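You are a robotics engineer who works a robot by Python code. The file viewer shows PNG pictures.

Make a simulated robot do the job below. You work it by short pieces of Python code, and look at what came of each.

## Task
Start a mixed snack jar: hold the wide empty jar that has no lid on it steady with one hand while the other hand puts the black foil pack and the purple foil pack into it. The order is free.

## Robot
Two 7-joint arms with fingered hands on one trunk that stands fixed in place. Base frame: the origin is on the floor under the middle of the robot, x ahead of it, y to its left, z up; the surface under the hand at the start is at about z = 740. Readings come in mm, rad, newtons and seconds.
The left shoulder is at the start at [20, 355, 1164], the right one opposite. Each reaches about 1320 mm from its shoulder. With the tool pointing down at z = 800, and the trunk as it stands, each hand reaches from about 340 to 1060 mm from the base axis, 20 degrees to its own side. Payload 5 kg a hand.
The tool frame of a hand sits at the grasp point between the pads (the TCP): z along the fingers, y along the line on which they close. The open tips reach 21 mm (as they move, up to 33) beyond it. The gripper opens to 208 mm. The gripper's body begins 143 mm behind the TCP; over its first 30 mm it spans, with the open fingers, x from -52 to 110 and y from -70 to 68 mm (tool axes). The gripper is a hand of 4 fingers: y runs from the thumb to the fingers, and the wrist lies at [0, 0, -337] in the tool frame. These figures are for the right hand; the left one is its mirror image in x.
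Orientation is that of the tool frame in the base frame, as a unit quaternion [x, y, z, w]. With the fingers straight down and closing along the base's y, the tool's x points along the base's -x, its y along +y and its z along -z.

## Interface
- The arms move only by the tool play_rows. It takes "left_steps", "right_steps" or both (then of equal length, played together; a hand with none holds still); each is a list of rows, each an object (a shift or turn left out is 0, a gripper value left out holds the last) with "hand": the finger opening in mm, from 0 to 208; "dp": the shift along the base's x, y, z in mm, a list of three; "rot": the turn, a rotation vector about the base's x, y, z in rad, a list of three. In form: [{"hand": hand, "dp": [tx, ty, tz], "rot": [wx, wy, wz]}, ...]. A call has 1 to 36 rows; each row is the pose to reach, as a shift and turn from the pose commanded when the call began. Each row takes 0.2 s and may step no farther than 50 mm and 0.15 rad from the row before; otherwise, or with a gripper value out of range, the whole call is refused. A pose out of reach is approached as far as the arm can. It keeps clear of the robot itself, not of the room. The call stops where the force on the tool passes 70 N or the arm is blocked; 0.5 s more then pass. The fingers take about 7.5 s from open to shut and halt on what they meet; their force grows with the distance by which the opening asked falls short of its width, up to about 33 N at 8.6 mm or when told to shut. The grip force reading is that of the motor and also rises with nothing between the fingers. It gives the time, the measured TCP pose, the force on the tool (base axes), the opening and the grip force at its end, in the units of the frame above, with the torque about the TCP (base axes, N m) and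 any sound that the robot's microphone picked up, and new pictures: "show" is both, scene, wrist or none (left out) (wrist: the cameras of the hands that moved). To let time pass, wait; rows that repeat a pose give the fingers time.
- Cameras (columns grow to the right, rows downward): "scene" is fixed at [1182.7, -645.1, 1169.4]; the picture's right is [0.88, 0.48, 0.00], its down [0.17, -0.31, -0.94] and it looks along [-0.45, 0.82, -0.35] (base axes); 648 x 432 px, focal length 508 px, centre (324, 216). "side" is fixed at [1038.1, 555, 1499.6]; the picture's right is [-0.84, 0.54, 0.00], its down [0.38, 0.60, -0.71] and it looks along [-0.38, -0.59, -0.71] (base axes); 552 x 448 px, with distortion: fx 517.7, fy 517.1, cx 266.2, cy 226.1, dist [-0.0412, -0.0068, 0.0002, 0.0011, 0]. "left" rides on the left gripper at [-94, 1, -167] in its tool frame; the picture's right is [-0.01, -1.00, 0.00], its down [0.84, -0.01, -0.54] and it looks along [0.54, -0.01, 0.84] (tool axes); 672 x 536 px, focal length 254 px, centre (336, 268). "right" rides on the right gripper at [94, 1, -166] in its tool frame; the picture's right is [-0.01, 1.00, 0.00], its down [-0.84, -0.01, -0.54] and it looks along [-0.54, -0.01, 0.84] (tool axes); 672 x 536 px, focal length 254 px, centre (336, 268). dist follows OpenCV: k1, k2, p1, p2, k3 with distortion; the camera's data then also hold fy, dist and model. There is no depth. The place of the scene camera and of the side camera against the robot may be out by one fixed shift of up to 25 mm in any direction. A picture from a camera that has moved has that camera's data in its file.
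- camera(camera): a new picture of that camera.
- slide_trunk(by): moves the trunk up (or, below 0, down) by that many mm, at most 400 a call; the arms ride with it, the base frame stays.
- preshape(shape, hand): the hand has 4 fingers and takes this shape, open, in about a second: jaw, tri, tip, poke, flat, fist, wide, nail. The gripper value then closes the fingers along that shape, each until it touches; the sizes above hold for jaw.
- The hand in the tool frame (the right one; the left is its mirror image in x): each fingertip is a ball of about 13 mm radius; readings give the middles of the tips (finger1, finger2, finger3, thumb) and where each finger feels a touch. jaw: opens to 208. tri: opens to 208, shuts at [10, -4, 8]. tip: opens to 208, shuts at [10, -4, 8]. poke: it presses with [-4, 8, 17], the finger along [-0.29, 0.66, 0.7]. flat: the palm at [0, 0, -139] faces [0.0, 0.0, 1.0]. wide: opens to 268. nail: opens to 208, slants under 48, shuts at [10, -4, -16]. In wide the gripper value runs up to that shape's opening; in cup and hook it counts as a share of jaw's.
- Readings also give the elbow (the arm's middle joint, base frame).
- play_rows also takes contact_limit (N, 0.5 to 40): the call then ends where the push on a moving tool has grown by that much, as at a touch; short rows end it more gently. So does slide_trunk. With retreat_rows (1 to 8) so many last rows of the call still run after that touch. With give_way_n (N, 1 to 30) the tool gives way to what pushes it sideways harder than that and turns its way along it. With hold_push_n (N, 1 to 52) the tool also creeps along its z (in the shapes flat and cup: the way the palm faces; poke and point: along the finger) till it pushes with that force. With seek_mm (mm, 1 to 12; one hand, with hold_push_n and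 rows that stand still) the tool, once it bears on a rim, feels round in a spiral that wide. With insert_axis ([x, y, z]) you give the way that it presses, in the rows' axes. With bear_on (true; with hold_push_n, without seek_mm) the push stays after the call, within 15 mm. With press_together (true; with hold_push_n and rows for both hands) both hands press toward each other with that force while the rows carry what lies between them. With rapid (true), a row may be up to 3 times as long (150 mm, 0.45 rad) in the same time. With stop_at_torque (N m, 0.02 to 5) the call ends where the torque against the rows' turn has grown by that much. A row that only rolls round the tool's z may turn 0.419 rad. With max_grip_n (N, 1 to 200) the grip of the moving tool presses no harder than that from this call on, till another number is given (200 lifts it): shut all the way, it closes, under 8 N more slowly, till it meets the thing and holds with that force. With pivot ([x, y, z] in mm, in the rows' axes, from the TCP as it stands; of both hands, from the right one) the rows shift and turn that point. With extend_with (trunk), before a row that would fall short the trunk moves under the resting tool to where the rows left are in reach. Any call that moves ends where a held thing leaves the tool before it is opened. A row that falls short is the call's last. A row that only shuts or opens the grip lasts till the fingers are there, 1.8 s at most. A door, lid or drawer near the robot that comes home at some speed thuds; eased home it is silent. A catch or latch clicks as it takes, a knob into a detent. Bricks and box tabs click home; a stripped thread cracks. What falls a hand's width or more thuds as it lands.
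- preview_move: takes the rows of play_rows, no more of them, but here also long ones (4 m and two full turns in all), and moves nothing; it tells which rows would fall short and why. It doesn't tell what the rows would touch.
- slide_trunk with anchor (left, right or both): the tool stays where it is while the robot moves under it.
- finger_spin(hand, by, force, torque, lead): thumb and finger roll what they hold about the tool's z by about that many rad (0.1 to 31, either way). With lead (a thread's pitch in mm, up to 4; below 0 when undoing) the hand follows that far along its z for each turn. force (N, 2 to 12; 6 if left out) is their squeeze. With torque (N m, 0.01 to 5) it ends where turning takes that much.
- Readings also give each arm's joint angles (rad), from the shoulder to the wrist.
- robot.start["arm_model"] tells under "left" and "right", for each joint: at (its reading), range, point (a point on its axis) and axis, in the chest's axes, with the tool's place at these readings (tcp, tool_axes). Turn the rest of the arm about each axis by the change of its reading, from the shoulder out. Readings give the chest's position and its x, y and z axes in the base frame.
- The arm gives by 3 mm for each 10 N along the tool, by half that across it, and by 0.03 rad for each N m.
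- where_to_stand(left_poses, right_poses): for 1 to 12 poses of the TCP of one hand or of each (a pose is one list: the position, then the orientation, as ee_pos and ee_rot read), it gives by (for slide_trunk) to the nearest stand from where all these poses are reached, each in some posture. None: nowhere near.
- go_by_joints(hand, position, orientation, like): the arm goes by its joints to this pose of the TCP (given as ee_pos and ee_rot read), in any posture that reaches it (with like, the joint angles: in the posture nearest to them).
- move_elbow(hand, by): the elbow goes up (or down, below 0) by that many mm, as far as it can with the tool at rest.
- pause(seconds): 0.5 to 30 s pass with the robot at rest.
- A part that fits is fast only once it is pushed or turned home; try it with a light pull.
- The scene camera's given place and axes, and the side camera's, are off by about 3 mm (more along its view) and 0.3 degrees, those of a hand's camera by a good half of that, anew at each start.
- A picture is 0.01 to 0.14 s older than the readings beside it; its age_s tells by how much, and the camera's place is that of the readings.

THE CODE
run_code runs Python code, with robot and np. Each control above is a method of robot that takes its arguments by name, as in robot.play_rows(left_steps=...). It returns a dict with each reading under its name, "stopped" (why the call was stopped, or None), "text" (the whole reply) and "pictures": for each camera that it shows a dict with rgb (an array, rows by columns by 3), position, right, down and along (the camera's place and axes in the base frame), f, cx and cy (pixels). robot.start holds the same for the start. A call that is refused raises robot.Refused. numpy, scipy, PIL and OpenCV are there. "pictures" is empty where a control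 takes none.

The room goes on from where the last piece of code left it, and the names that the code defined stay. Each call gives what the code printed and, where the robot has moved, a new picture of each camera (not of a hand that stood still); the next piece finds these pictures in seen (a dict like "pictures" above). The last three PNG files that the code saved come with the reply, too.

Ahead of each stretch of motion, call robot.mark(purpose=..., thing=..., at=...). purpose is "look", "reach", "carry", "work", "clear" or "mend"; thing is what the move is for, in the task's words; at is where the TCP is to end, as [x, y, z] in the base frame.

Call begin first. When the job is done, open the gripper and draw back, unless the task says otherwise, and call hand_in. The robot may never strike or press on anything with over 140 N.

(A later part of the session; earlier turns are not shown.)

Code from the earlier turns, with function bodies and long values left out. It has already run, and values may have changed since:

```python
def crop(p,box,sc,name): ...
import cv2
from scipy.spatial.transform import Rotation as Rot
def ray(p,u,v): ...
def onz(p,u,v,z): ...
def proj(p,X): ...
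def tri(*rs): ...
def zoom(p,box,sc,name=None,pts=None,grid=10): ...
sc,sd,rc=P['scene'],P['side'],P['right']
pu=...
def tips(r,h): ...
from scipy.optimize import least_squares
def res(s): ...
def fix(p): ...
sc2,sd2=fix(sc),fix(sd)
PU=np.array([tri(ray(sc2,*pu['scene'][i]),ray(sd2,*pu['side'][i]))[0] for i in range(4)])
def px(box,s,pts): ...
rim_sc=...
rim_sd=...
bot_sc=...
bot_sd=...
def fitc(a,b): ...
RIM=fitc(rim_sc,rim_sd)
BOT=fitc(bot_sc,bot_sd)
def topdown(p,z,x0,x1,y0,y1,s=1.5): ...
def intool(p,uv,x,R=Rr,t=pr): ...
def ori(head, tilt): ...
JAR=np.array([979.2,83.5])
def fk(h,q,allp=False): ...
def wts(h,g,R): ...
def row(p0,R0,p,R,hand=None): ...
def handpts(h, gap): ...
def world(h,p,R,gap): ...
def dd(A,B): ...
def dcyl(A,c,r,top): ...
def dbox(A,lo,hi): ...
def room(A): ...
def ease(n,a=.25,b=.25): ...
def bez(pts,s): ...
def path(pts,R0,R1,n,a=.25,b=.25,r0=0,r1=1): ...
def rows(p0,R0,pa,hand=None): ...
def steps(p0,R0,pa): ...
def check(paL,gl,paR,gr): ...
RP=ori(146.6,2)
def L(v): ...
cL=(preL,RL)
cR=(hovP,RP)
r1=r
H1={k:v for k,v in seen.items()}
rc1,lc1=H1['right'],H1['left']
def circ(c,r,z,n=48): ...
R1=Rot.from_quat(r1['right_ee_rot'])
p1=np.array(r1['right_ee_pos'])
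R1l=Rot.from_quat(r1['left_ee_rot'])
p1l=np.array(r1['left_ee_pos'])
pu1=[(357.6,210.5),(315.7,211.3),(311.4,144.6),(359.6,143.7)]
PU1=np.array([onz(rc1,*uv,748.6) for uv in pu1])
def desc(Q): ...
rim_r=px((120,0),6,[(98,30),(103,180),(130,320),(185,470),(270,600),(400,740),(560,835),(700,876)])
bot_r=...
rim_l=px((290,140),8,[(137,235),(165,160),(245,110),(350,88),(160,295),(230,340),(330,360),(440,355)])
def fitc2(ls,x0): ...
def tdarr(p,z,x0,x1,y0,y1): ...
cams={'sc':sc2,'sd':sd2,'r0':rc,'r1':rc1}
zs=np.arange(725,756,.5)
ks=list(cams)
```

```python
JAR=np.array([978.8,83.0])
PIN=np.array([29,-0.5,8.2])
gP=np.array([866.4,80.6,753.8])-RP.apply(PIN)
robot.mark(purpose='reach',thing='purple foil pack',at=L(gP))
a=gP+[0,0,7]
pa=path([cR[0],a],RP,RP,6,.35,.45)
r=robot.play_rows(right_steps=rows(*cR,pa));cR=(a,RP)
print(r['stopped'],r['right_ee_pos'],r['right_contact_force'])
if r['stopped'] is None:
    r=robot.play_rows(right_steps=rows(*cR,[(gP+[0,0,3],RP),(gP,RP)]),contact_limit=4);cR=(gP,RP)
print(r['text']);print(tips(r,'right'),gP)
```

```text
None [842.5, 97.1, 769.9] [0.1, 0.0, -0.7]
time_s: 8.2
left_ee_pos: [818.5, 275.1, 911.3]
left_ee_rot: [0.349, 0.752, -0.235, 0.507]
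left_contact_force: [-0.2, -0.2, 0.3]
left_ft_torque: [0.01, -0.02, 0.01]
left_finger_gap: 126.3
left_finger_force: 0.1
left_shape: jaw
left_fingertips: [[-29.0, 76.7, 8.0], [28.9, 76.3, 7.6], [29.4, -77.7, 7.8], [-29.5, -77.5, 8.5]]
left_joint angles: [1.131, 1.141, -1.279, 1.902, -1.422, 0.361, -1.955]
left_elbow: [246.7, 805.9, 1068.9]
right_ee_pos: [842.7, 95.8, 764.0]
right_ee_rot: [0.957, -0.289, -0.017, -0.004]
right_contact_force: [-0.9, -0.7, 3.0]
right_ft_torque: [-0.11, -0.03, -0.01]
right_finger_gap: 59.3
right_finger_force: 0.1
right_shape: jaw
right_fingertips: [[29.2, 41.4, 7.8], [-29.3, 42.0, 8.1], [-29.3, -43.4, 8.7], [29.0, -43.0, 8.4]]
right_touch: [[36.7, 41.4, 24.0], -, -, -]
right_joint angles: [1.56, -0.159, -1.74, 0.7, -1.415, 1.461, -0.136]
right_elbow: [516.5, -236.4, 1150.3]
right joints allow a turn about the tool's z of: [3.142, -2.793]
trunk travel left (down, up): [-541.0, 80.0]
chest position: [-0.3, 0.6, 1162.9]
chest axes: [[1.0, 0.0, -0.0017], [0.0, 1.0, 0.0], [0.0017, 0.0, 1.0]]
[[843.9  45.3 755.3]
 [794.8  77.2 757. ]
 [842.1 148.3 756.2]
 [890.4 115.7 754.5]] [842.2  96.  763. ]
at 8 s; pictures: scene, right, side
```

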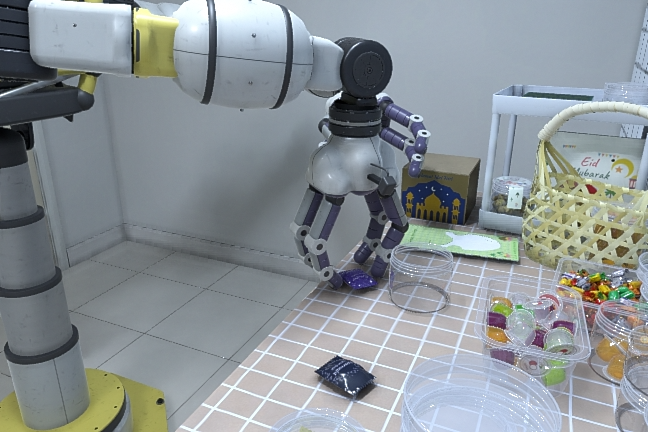

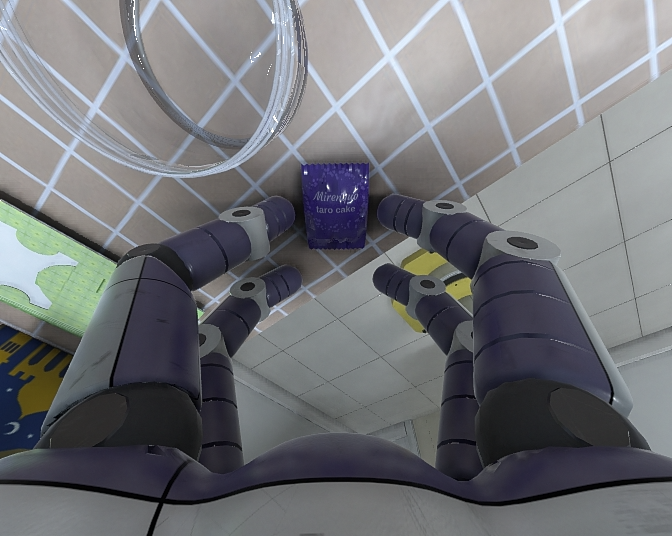

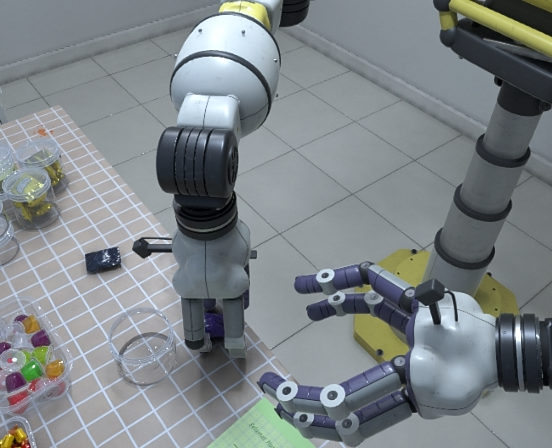

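```python
r=robot.play_rows(right_steps=[{'hand':36}],max_grip_n=7)
def brief(r,hs=('left','right')):
    print('t',r['time_s'],'stopped',r['stopped'])
    for l in r['text'].split('\n'):
        if l.startswith(('time_s','chest','trunk')):continue
        if l.startswith(('left','right')) and not l.startswith(hs):continue
        print(l)
brief(r,('right',))
```

```text
t 9.2 stopped None
right_ee_pos: [841.6, 96.2, 764.3]
right_ee_rot: [0.957, -0.289, -0.017, -0.005]
right_contact_force: [0.2, -0.8, -0.6]
right_mean force: [-0.38, -0.45, 1.21]
right_ft_torque: [0.02, 0.01, 0.0]
right_finger_gap: 41.7
right_finger_force: 7.4
right_shape: jaw
right_fingertips: [[28.5, 27.9, 6.5], [-29.0, 27.1, 6.2], [-28.6, -27.3, 6.3], [28.2, -31.0, 7.0]]
right_joint angles: [1.56, -0.159, -1.74, 0.702, -1.415, 1.459, -0.136]
right_elbow: [521.0, -239.6, 1152.9]
right joints allow a turn about the tool's z of: [3.142, -2.793]
at 9 s; pictures: scene, right, side
```

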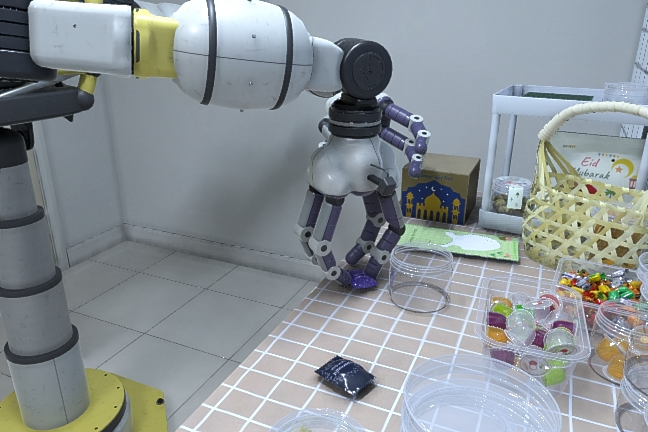

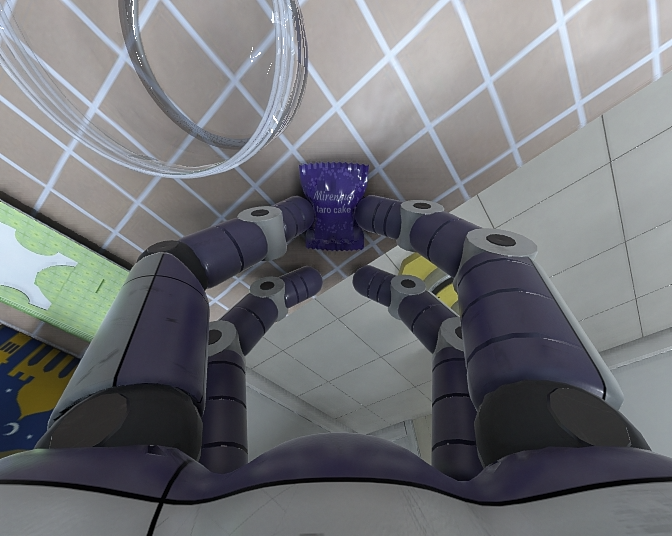

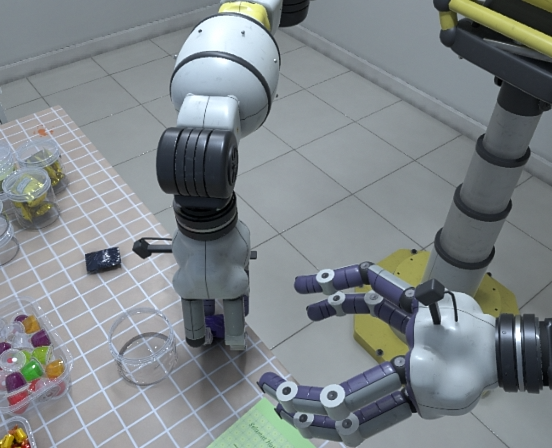

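```python
zoom(seen['right'],(260,140,410,270),7,'a.png')
def handpts(h,gap):
    out=[];G=[33,59,126,208]
    I=lambda v:np.interp(gap,G,v)
    c=np.array([[47,-146],[I([73,80,94,94]),I([-71,-74,-81,-80])],[I([53,65,92,111]),I([-23,-24,-27,-29.5])],[gap/2+13,8]])
    for sx in (-29,29):
        for sy in (-1,1):
            for i,(r0,r1) in enumerate(((23,21),(21,18),(18,14))):
                for s in np.linspace(0,1,6):
                    y,z=c[i]*(1-s)+c[i+1]*s;out.append([sx,sy*y,z,r0*(1-s)+r1*s])
    for x in (-28,0,28):
        for y in (-42,0,42):
            for z in (-165,-195): out.append([x,y,z,32])
    for z in (-240,-280,-337): out.append([0,0,z,62])
    sg=1 if h=='right' else -1
    out+= [[sg*100,0,-172,24],[sg*70,0,-175,18]]
    return np.array(out)
PIN=np.array([28.4,-1.5,7])
RL=ori(-50,68);gL=np.array([*JAR,785])-RL.apply([0,0,8]);print(gL)
for hd in (55,65,75):
  for t in (30,38,45):
    RJ=ori(hd,t);gJ=np.array([*JAR,834])-RJ.apply(PIN)
    print(hd,t,np.linalg.norm(gJ+RJ.apply([0,0,-337])-[20,-355,1164]).round(),check([(gL,RL)],100,[(gJ,RJ)],56))
RJ=ori(68,38);gJ=np.array([*JAR,834])-RJ.apply(PIN)
RW=ori(85,28);gW=np.array([925,40,900])-RW.apply(PIN)
n=16
paR=path([cR[0],cR[0]+[0,0,110],cR[0]+[20,-15,160],gW],RP,RW,n,a=.4,b=.25,r0=.15)
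print(gW,steps(*cR,paR),check([cL]*n,126,paR,33))
pk=np.array([[*(p+R.apply(PIN+[0,0,5])),40] for p,R in paR]);print(dcyl(pk,JAR,50,820));print(pk[:,:3])
paL=path([cL[0],gL-RL.apply([0,0,120])+[0,0,5],gL],RL,RL,12,.3,.45)
print(steps(*cL,paL),check(paL,126,[(gW,RW)]*12,33))
print(robot.preview_move(right_steps=rows(*cR,paR))['text'])
```

```text
[974.   88.7 788. ]
55 30 929.0 {'hands': (7.0, 0), 'Ltable': (4.1, 0), 'Ljar': (-0.6, 0), 'Lbox': (59.7, 0), 'Ljelly': (65.9, 0), 'Lcard': (31.3, 0), 'Rjar': (-1.2, 0), 'Rjelly': (58.1, 0)}
55 38 896.0 {'hands': (3.4, 0), 'Ltable': (4.1, 0), 'Ljar': (-0.6, 0), 'Lbox': (59.7, 0), 'Ljelly': (65.9, 0), 'Lcard': (31.3, 0), 'Rjar': (-1.2, 0), 'Rjelly': (63.0, 0)}
55 45 871.0 {'hands': (-1.9, 0), 'Ltable': (4.1, 0), 'Ljar': (-0.6, 0), 'Lbox': (59.7, 0), 'Ljelly': (65.9, 0), 'Lcard': (31.3, 0), 'Rjar': (-1.1, 0), 'Rjelly': (67.4, 0)}
65 30 946.0 {'hands': (7.3, 0), 'Ltable': (4.1, 0), 'Ljar': (-0.6, 0), 'Lbox': (59.7, 0), 'Ljelly': (65.9, 0), 'Lcard': (31.3, 0), 'Rjar': (-1.2, 0), 'Rjelly': (59.9, 0)}
65 38 918.0 {'hands': (3.9, 0), 'Ltable': (4.1, 0), 'Ljar': (-0.6, 0), 'Lbox': (59.7, 0), 'Ljelly': (65.9, 0), 'Lcard': (31.3, 0), 'Rjar': (-1.2, 0), 'Rjelly': (60.3, 0)}
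65 45 897.0 {'hands': (-0.4, 0), 'Ltable': (4.1, 0), 'Ljar': (-0.6, 0), 'Lbox': (59.7, 0), 'Ljelly': (65.9, 0), 'Lcard': (31.3, 0), 'Rjar': (-1.1, 0), 'Rjelly': (60.5, 0)}
75 30 966.0 {'hands': (5.3, 0), 'Ltable': (4.1, 0), 'Ljar': (-0.6, 0), 'Lbox': (59.7, 0), 'Ljelly': (65.9, 0), 'Lcard': (31.3, 0), 'Rjar': (-1.2, 0), 'Rjelly': (54.1, 0)}
75 38 944.0 {'hands': (1.6, 0), 'Ltable': (4.1, 0), 'Ljar': (-0.6, 0), 'Lbox': (59.7, 0), 'Ljelly': (65.9, 0), 'Lcard': (31.3, 0), 'Rjar': (-1.2, 0), 'Rjelly': (53.9, 0)}
75 45 929.0 {'hands': (-2.3, 0), 'Ltable': (4.1, 0), 'Ljar': (-0.6, 0), 'Lbox': (59.7, 0), 'Ljelly': (65.9, 0), 'Lcard': (31.3, 0), 'Rjar': (-1.1, 0), 'Rjelly': (53.6, 0)}
[925.4  61.8 919.5] (np.float64(16.9), 0.112) {'hands': (56.0, 0), 'Lbox': (43.7, 0), 'Rtable': (2.1, 0), 'Rjar': (18.7, 4)}
21.872184448805868
[[866.3  81.8 752.1]
 [866.4  81.8 758.2]
 [866.5  81.7 767.9]
 [866.9  81.4 780.7]
 [866.2  79.3 794.8]
 [865.8  76.8 810.1]
 [866.   74.  825.7]
 [867.2  71.  841. ]
 [869.8  67.6 855.8]
 [874.4  63.7 869.7]
 [881.7  59.2 881.6]
 [891.9  54.1 890.3]
 [904.   49.3 895. ]
 [915.   45.4 896.2]
 [922.5  43.1 895.9]
 [925.2  42.3 895.6]]
(np.float64(31.2), 0.0) {'hands': (34.0, 11), 'Ltable': (4.1, 11), 'Ljar': (11.7, 9), 'Lbox': (43.2, 0), 'Ljelly': (63.5, 11), 'Lcard': (28.3, 10), 'Rjar': (64.9, 11)}
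every row is in reach
right fingertips at the last pose, as now bent (base frame): [[898.0, 43.0, 899.0], [903.0, 93.0, 927.0], [953.0, 89.0, 927.0], [950.0, 38.0, 899.0]]
at 10 s; pictures: scene, right, side, a.png
```

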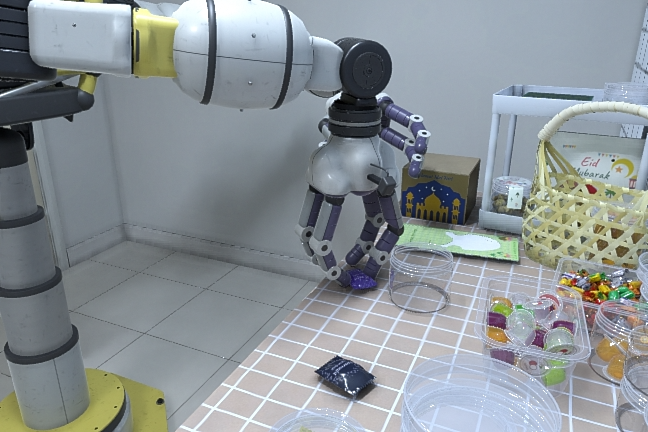

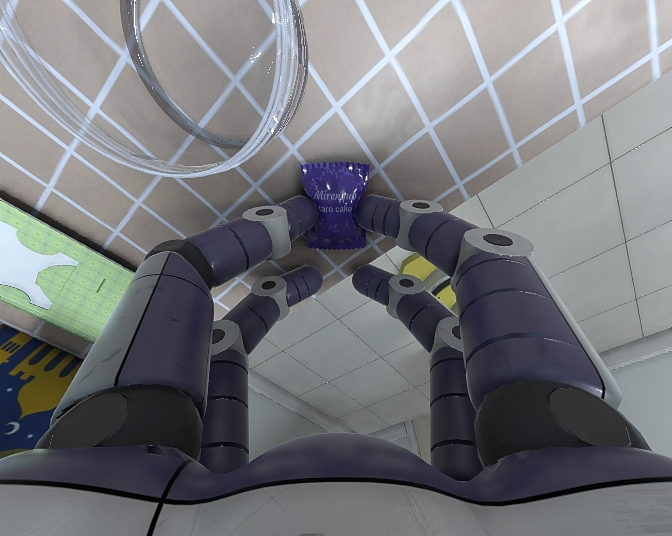

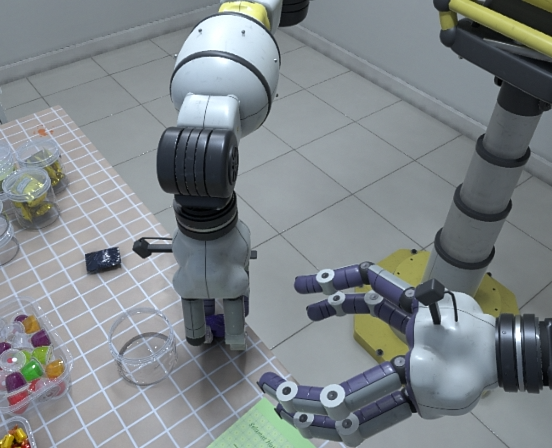

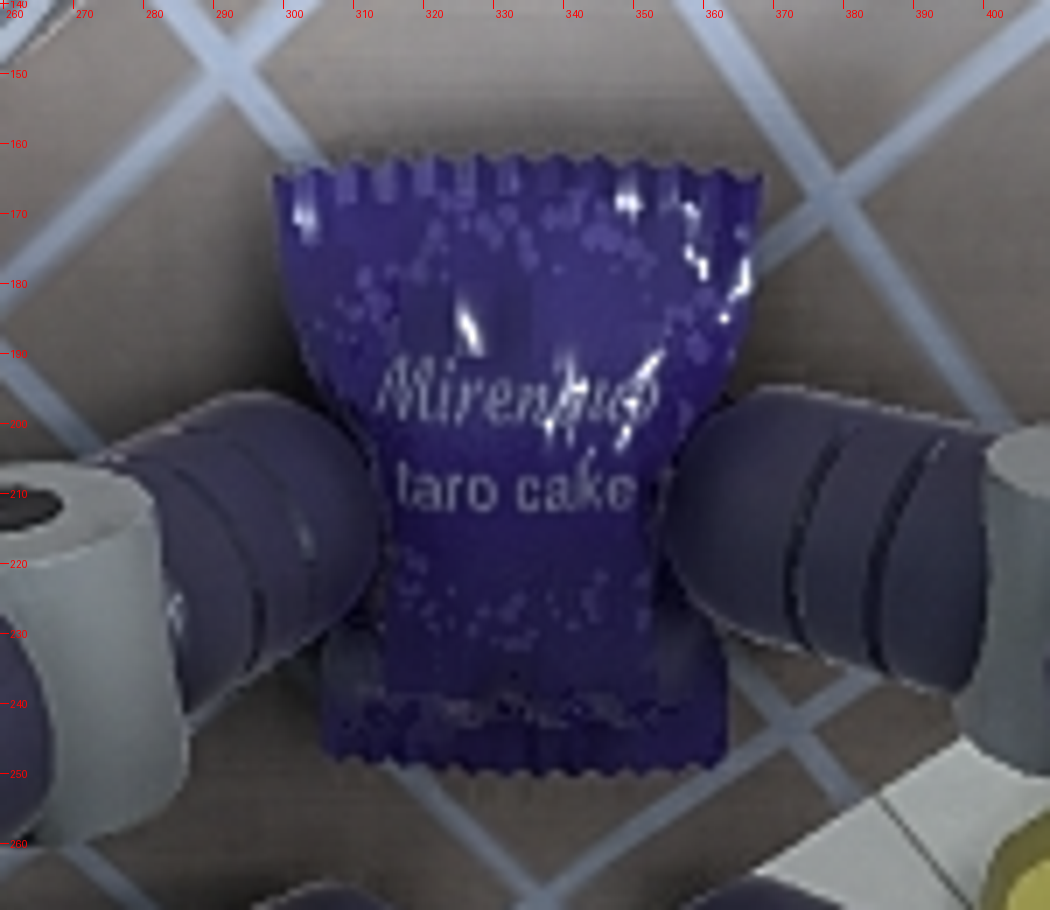

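```python
out=[]
for lh in (-35,-45,-55,-62,-70):
  for lt in (55,60,64,68,74):
    R_=ori(lh,lt);zc=757.5+29*np.sin(np.radians(lt))
    for back in (0,6):
      g=np.array([*JAR,zc])-R_.apply([0,0,8])-back*np.array([np.cos(np.radians(lh)),np.sin(np.radians(lh)),0])
      A=world('left',g,R_,100);rm=room(A)
      best=None
      for hd in (25,35,45,55,65):
        for t in (24,28,32,36):
          R2=ori(hd,t);g2=np.array([*JAR,834])-R2.apply(PIN);d=np.linalg.norm(g2+R2.apply([0,0,-337])-[20,-355,1164])
          if d>940:continue
          c=dd(A,world('right',g2,R2,50))
          out.append((round(c,1),lh,lt,back,hd,t,round(d),round(rm['box']),round(rm['table'],1)))
out.sort(reverse=True)
for t in (24,28,32,36):
    for o in [o for o in out if o[5]==t and o[7]>30][:6]:print(o)
```

```text
(np.float64(18.6), -45, 74, 6, 55, 28, 938, 66, np.float64(3.5))
(np.float64(17.8), -45, 74, 0, 55, 28, 938, 67, np.float64(3.5))
(np.float64(14.1), -55, 68, 6, 55, 28, 938, 38, np.float64(3.5))
(np.float64(14.0), -35, 74, 6, 55, 28, 938, 123, np.float64(3.5))
(np.float64(14.0), -45, 74, 6, 45, 28, 927, 66, np.float64(3.5))
(np.float64(13.0), -35, 74, 0, 55, 28, 938, 123, np.float64(3.5))
(np.float64(22.1), -35, 74, 6, 65, 32, 939, 123, np.float64(3.5))
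(np.float64(22.1), -45, 74, 6, 55, 32, 921, 66, np.float64(3.5))
(np.float64(18.5), -35, 74, 0, 65, 32, 939, 123, np.float64(3.5))
(np.float64(18.5), -45, 74, 0, 55, 32, 921, 67, np.float64(3.5))
(np.float64(18.3), -45, 74, 6, 65, 32, 939, 66, np.float64(3.5))
(np.float64(17.8), -35, 74, 6, 55, 32, 921, 123, np.float64(3.5))
(np.float64(21.0), -35, 74, 6, 55, 36, 904, 123, np.float64(3.5))
(np.float64(21.0), -45, 74, 6, 45, 36, 888, 66, np.float64(3.5))
(np.float64(19.5), -35, 74, 6, 25, 36, 876, 123, np.float64(3.5))
(np.float64(19.4), -35, 74, 6, 45, 36, 888, 123, np.float64(3.5))
(np.float64(19.4), -45, 74, 6, 35, 36, 879, 66, np.float64(3.5))
(np.float64(19.2), -35, 74, 6, 35, 36, 879, 123, np.float64(3.5))
at 10 s; pictures: none, as the robot has not moved
```

```python
RL2=ori(-45,73);gL=np.array([*JAR,785.3])-RL2.apply([0,0,8])-2*np.array([.707,-.707,0])
RJ=ori(52,33);gJ=np.array([*JAR,834])-RJ.apply(PIN)
RW=ori(62,28);gW=np.array([915,35,895])-RW.apply(PIN)
n=18
paR=path([cR[0],cR[0]+[0,0,110],cR[0]+[20,-20,155],gW],RP,RW,n,a=.4,b=.25,r0=.12)
print(steps(*cR,paR),check([cL]*n,126,paR,33),check([(gL,RL2)],100,[(gJ,RJ)],52))
pk=np.array([[*(p+R.apply(PIN+[0,0,5])),40] for p,R in paR]);print(dcyl(pk,JAR,50,820))
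paL=path([cL[0],gL-RL2.apply([0,0,130])+[0,0,12],gL],RL,RL2,12,.3,.45,r1=.7)
print(steps(*cL,paL),check(paL,126,[(gW,RW)]*12,33))
pv=robot.preview_move(right_steps=rows(*cR,paR))['text'];print(pv)
if pv.startswith('every'):
    robot.mark(purpose='carry',thing='purple foil pack',at=L(gW))
    r=robot.play_rows(right_steps=rows(*cR,paR));cR=(gW,RW)
    brief(r,('right',));print(gW)
```

```text
(np.float64(14.8), 0.127) {'hands': (56.0, 1), 'Lbox': (43.7, 0), 'Rtable': (1.6, 0), 'Rjar': (15.6, 5)} {'hands': (17.3, 0), 'Ltable': (3.6, 0), 'Ljar': (-1.2, 0), 'Lbox': (68.5, 0), 'Lcard': (24.6, 0), 'Rjar': (-1.2, 0), 'Rjelly': (60.4, 0)}
22.105343047508356
(np.float64(31.1), 0.02) {'hands': (27.9, 8), 'Ltable': (3.6, 11), 'Ljar': (11.5, 10), 'Lbox': (42.8, 0), 'Lcard': (20.6, 9), 'Rjar': (63.1, 11)}
every row is in reach
right fingertips at the last pose, as now bent (base frame): [[891.0, 48.0, 894.0], [916.0, 92.0, 922.0], [960.0, 69.0, 922.0], [937.0, 24.0, 894.0]]
t 14.2 stopped None
right_ee_pos: [923.7, 54.7, 914.9]
right_ee_rot: [-0.5, 0.832, 0.127, 0.205]
right_contact_force: [-0.2, 0.0, 0.2]
right_ft_torque: [0.0, 0.0, 0.0]
right_finger_gap: 27.6
right_finger_force: 0.6
right_shape: jaw
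right_fingertips: [[29.3, 27.8, 8.3], [-29.5, 26.0, 8.5], [-29.0, -25.3, 8.7], [29.3, -25.5, 8.7]]
right_joint angles: [1.676, 0.208, -1.653, 1.094, -1.342, 1.089, 1.344]
right_elbow: [523.5, -425.4, 1212.0]
right joints allow a turn about the tool's z of: [1.745, -4.363]
[923.9  54.9 914.5]
at 14 s; pictures: scene, right, side
```

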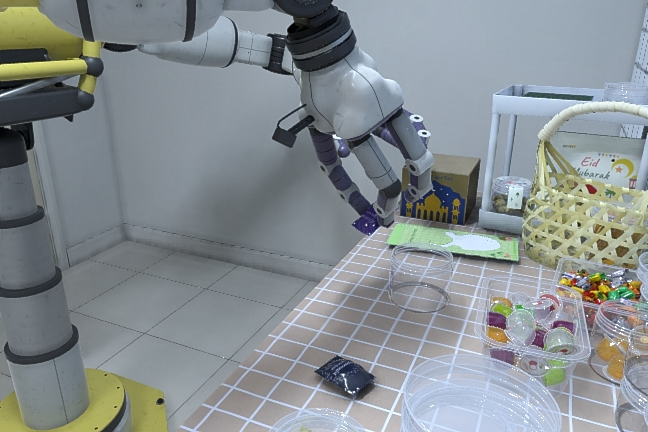

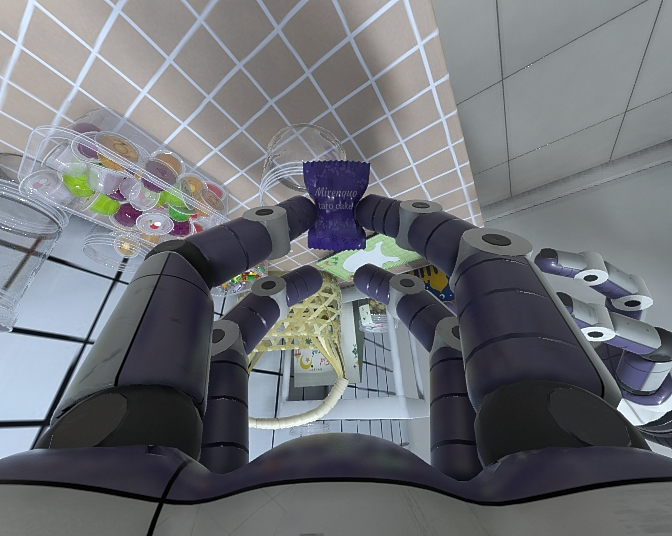

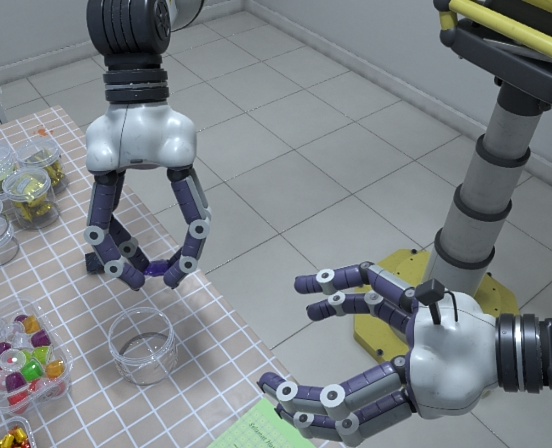

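```python
pv=robot.preview_move(left_steps=rows(*cL,paL))['text'];print(pv)
if pv.startswith('every'):
    robot.mark(purpose='reach',thing='wide empty jar',at=L(gL))
    r=robot.play_rows(left_steps=rows(*cL,paL));cL=(gL,RL2)
    brief(r);print(gL,tips(r,'left'))
```

```text
every row is in reach
left fingertips at the last pose, as now bent (base frame): [[1038.0, 133.0, 814.0], [1026.0, 145.0, 758.0], [917.0, 36.0, 758.0], [929.0, 24.0, 814.0]]
t 17.1 stopped None
left_ee_pos: [971.4, 88.3, 787.8]
left_ee_rot: [0.309, 0.744, -0.228, 0.548]
left_contact_force: [0.3, -0.7, -0.1]
left_ft_torque: [0.03, 0.01, -0.03]
left_finger_gap: 126.4
left_finger_force: 0.0
left_shape: jaw
left_fingertips: [[-29.0, 76.7, 8.0], [28.9, 76.3, 7.6], [29.4, -77.7, 7.8], [-29.5, -77.5, 8.5]]
left_joint angles: [1.037, 0.637, -1.304, 1.475, -2.04, 0.195, -1.513]
left_elbow: [397.7, 631.7, 953.9]
right_ee_pos: [923.8, 55.0, 915.0]
right_ee_rot: [-0.5, 0.831, 0.125, 0.209]
right_contact_force: [-0.8, -0.4, 1.6]
right_ft_torque: [-0.02, 0.03, 0.0]
right_finger_gap: 27.6
right_finger_force: 0.7
right_shape: jaw
right_fingertips: [[29.3, 27.8, 8.3], [-29.5, 26.0, 8.5], [-29.0, -25.3, 8.7], [29.3, -25.5, 8.7]]
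right_joint angles: [1.676, 0.213, -1.653, 1.105, -1.349, 1.08, 1.347]
right_elbow: [522.8, -427.9, 1213.5]
left joints allow a turn about the tool's z of: [2.443, -5.585]
[972.   89.8 787.6] [[1037.2  130.9  813.1]
 [1024.5  143.   757.9]
 [ 915.4   34.4  757.5]
 [ 928.4   21.7  813.5]]
at 17 s; pictures: scene, left, side
```

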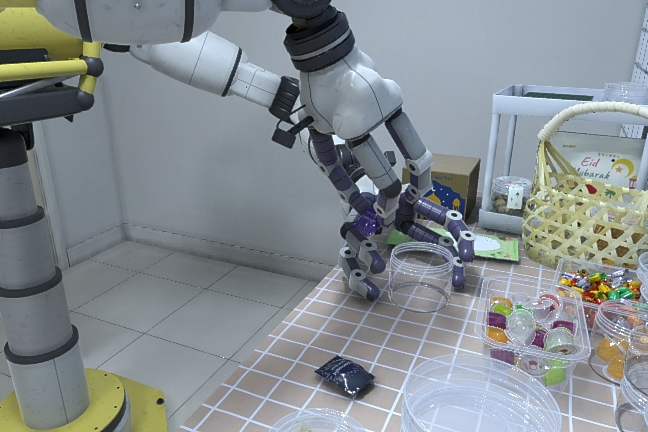

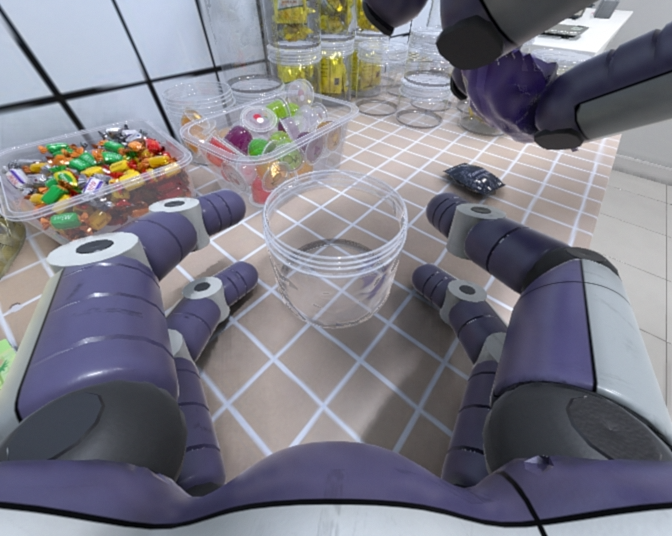

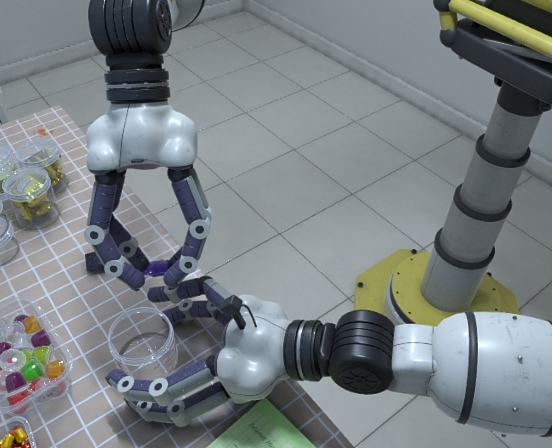

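```python
H2=dict(seen)
zoom(H2['left'],(240,150,440,340),6,'a.png',np.vstack([circ(JAR,47.5,820),circ(JAR,50,743)]),20)
r=robot.play_rows(left_steps=[{'hand':88}],max_grip_n=8)
brief(r);print(tips(r,'left'))
```

```text
t 18.2 stopped None
left_ee_pos: [971.7, 88.3, 787.9]
left_ee_rot: [0.309, 0.743, -0.229, 0.548]
left_contact_force: [-0.2, 0.7, 0.3]
left_mean force: [0.07, 0.05, 0.14]
left_ft_torque: [0.03, -0.03, 0.02]
left_finger_gap: 91.8
left_finger_force: 8.0
left_shape: jaw
left_fingertips: [[-28.7, 58.3, 8.1], [29.1, 60.0, 8.8], [29.1, -59.7, 8.4], [-29.1, -59.4, 7.8]]
left_touch: [[-24.7, 47.9, 8.8], [28.1, 50.5, 11.7], [29.5, -47.3, 9.0], [-25.8, -48.4, 10.5]]
left_joint angles: [1.033, 0.635, -1.299, 1.475, -2.047, 0.199, -1.51]
left_elbow: [399.4, 630.0, 952.5]
right_ee_pos: [923.9, 54.9, 914.8]
right_ee_rot: [-0.5, 0.831, 0.125, 0.209]
right_contact_force: [-0.5, 1.1, -0.7]
right_mean force: [-0.1, -0.08, -0.11]
right_ft_torque: [0.02, -0.02, -0.01]
right_finger_gap: 27.6
right_finger_force: 0.8
right_shape: jaw
right_fingertips: [[29.3, 27.8, 8.3], [-29.5, 26.0, 8.5], [-29.0, -25.3, 8.7], [29.3, -25.5, 8.7]]
right_joint angles: [1.676, 0.213, -1.653, 1.107, -1.349, 1.079, 1.347]
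right_elbow: [522.8, -427.9, 1213.5]
left joints allow a turn about the tool's z of: [2.443, -5.585]
[[1024.5  117.9  812.8]
 [1014.1  130.6  757.4]
 [ 928.9   46.6  757.7]
 [ 940.8   35.1  813.5]]
at 18 s; pictures: scene, left, side, a.png
```

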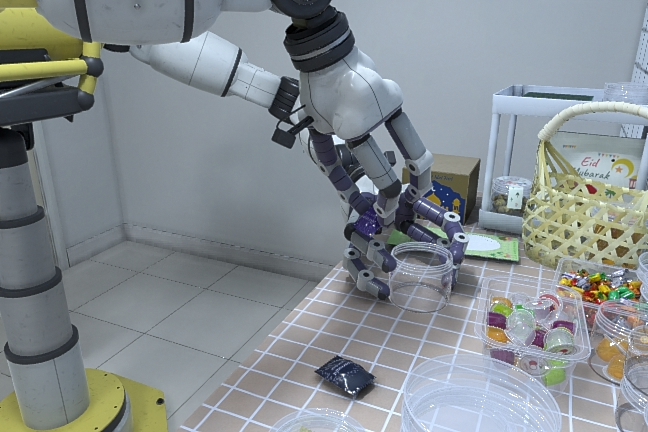

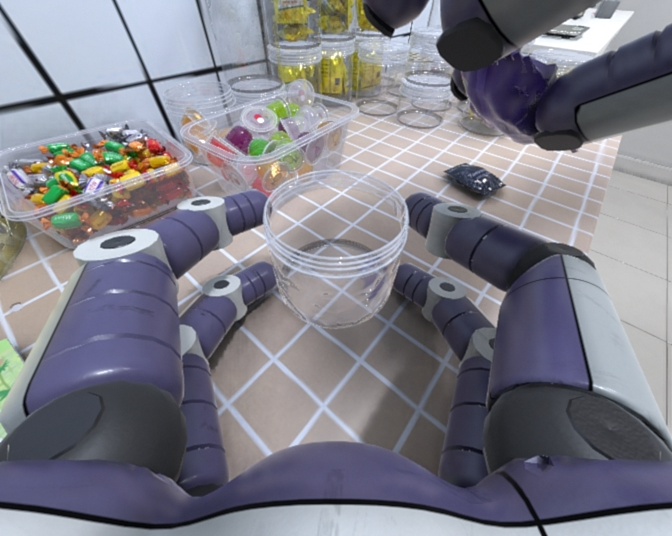

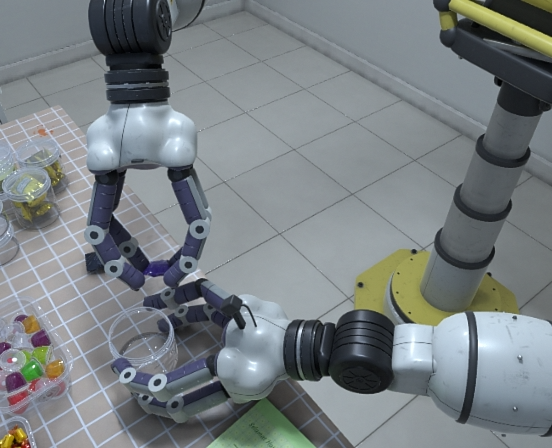

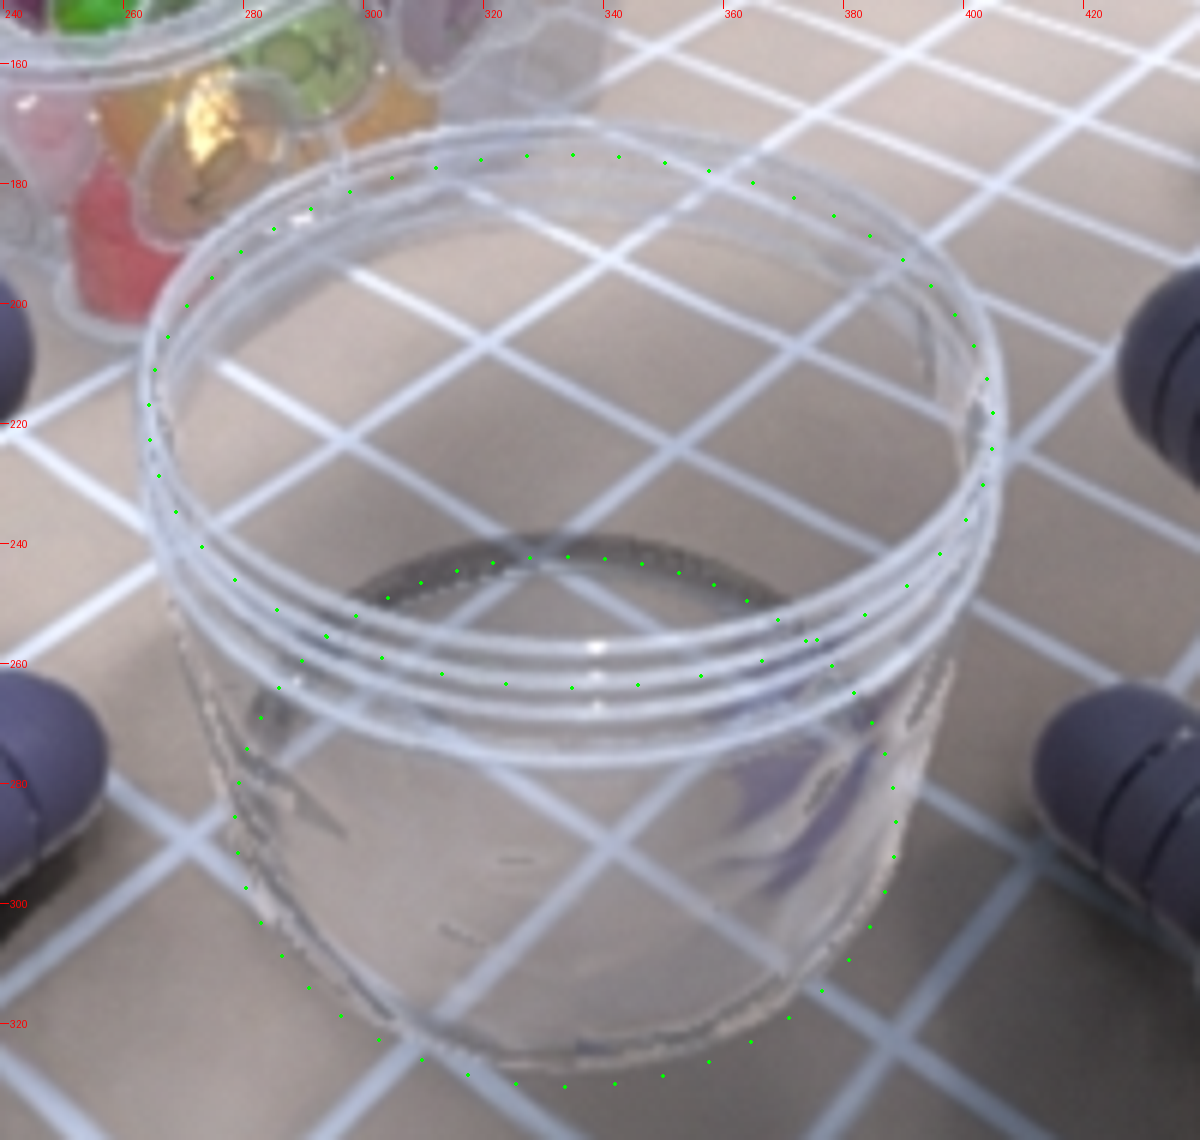

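```python
def pose(r,h): return np.array(r[h+'_ee_pos']),Rot.from_quat(r[h+'_ee_rot'])
def intoolz(p,uv,z,t,R):
    o,d=ray(p,*uv);o=R.inv().apply(o-t);d=R.inv().apply(d);return o+d*(z-o[2])/d[2]
c=robot.camera(camera='right');rc3=c['pictures']['right']
print([intoolz(rc3,uv,14,*pose(r,'right')) for uv in [(302,162),(370,163),(365,249),(308,248)]])
JAR=np.array([978.5,82.3])
PIN=np.array([29.3,1.0,8.5])
gJ=np.array([*JAR,836.5])-RJ.apply(PIN)-4*np.array([np.cos(np.radians(52)),np.sin(np.radians(52)),0])
n=12
paR=path([cR[0],gJ+[-10,-8,62],gJ+[0,0,55],gJ],RW,RJ,n,a=.3,b=.55,r1=.7)
print(gJ,steps(*cR,paR),check([cL]*n,92,paR,33),check([cL],92,[(gJ,RJ)],52))
def packpts(p,R):
    a=[[29+x,1+y,14,2+7*(1-(x/33)**2)*(1-(y/23)**2)] for x in np.linspace(-33,33,9) for y in np.linspace(-23,23,5)]
    a=np.array(a);return np.c_[p+R.apply(a[:,:3]),a[:,3]]
wall=np.vstack([np.c_[circ(JAR,46.5,z,96),np.ones(96)] for z in (821.5,817,812,807)])
print([round(dd(packpts(p,R),wall),1) for p,R in paR],dd(world('right',gJ,RJ,52),wall))
print(robot.preview_move(right_steps=rows(*cR,paR))['text'])
```

```text
[array([ 61.1, -24.1,  14. ]), array([59.8, 21.1, 14. ]), array([-5. , 20.8, 14. ]), array([ -3.4, -24.9,  14. ])]
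[989.1  94.2 859.6] (np.float64(14.2), 0.034) {'hands': (22.7, 11), 'Ltable': (3.6, 11), 'Ljar': (-5.9, 0), 'Lbox': (68.5, 0), 'Lcard': (25.5, 0), 'Rjar': (3.1, 11), 'Rjelly': (69.1, 11)} {'hands': (18.9, 0), 'Ltable': (3.6, 0), 'Ljar': (-5.9, 0), 'Lbox': (68.5, 0), 'Lcard': (25.5, 0), 'Rjar': (3.1, 0), 'Rjelly': (62.4, 0)}
[np.float64(62.5), np.float64(59.6), np.float64(55.6), np.float64(51.5), np.float64(46.5), np.float64(38.9), np.float64(27.3), np.float64(16.6), np.float64(9.0), np.float64(6.9), np.float64(7.0), np.float64(7.2)] 1.8343594515014807
every row is in reach
right fingertips at the last pose, as now bent (base frame): [[956.0, 96.0, 837.0], [987.0, 133.0, 869.0], [1027.0, 102.0, 869.0], [998.0, 63.0, 838.0]]
at 18 s; pictures: scene, side
```

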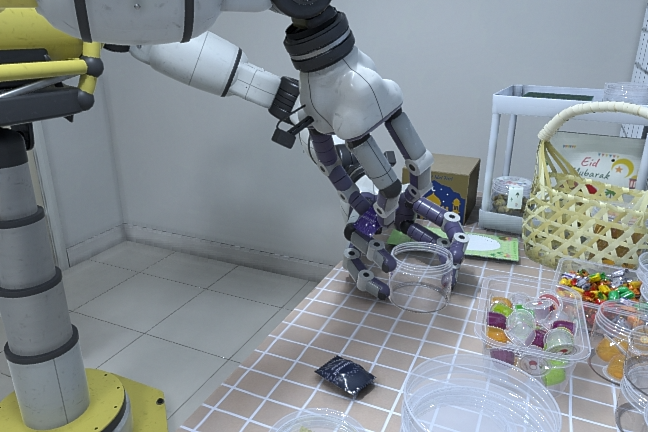

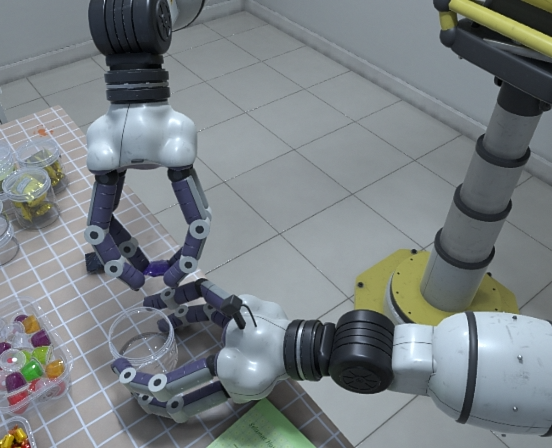

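```python
PIN=np.array([29.3,-0.8,8.5])
gJ=np.array([*JAR,836.5])-RJ.apply(PIN)-4*np.array([np.cos(np.radians(52)),np.sin(np.radians(52)),0])
paR=path([cR[0],gJ+[-10,-8,62],gJ+[0,0,55],gJ],RW,RJ,11,a=.3,b=.55,r1=.7)
robot.mark(purpose='carry',thing='purple foil pack',at=L(gJ))
r=robot.play_rows(right_steps=rows(*cR,paR));cR=(gJ,RJ)
brief(r);print(gJ,tips(r,'right'))
lc=robot.camera(camera='left')['pictures']['left'];zoom(lc,(220,90,460,340),5,'a.png',None,20)
rc_=robot.camera(camera='right')['pictures']['right'];zoom(rc_,(220,90,460,300),5,'b.png',circ(JAR,47.5,821),20)
```

```text
t 20.8 stopped None
left_ee_pos: [971.7, 88.6, 787.9]
left_ee_rot: [0.309, 0.743, -0.229, 0.548]
left_contact_force: [-0.3, 0.2, 0.2]
left_ft_torque: [0.0, 0.03, -0.03]
left_finger_gap: 92.0
left_finger_force: 7.7
left_shape: jaw
left_fingertips: [[-29.0, 57.0, 8.2], [29.2, 59.4, 8.1], [29.1, -59.7, 8.4], [-29.1, -59.4, 7.8]]
left_touch: [[-25.4, 47.8, 9.3], [28.2, 49.1, 12.2], [28.2, -47.7, 8.9], [-26.2, -49.5, 10.0]]
left_joint angles: [1.033, 0.637, -1.297, 1.477, -2.049, 0.199, -1.51]
left_elbow: [396.5, 632.9, 948.8]
right_ee_pos: [987.8, 96.5, 859.3]
right_ee_rot: [-0.42, 0.862, 0.123, 0.256]
right_contact_force: [0.2, -0.4, -0.5]
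right_ft_torque: [-0.03, -0.03, -0.02]
right_finger_gap: 27.6
right_finger_force: 0.4
right_shape: jaw
right_fingertips: [[29.3, 27.8, 8.3], [-29.5, 26.0, 8.5], [-29.0, -25.3, 8.7], [29.3, -25.5, 8.7]]
right_joint angles: [1.6, 0.101, -1.686, 0.939, -1.433, 0.922, 1.477]
right_elbow: [531.5, -371.6, 1173.6]
right joints allow a turn about the tool's z of: [1.571, -4.363]
[987.7  95.4 859.6] [[ 953.6   97.8  836.3]
 [ 985.4  135.7  868.2]
 [1025.6  103.8  867.9]
 [ 995.7   65.1  836.1]]
at 21 s; pictures: scene, right, side, a.png, b.png
```

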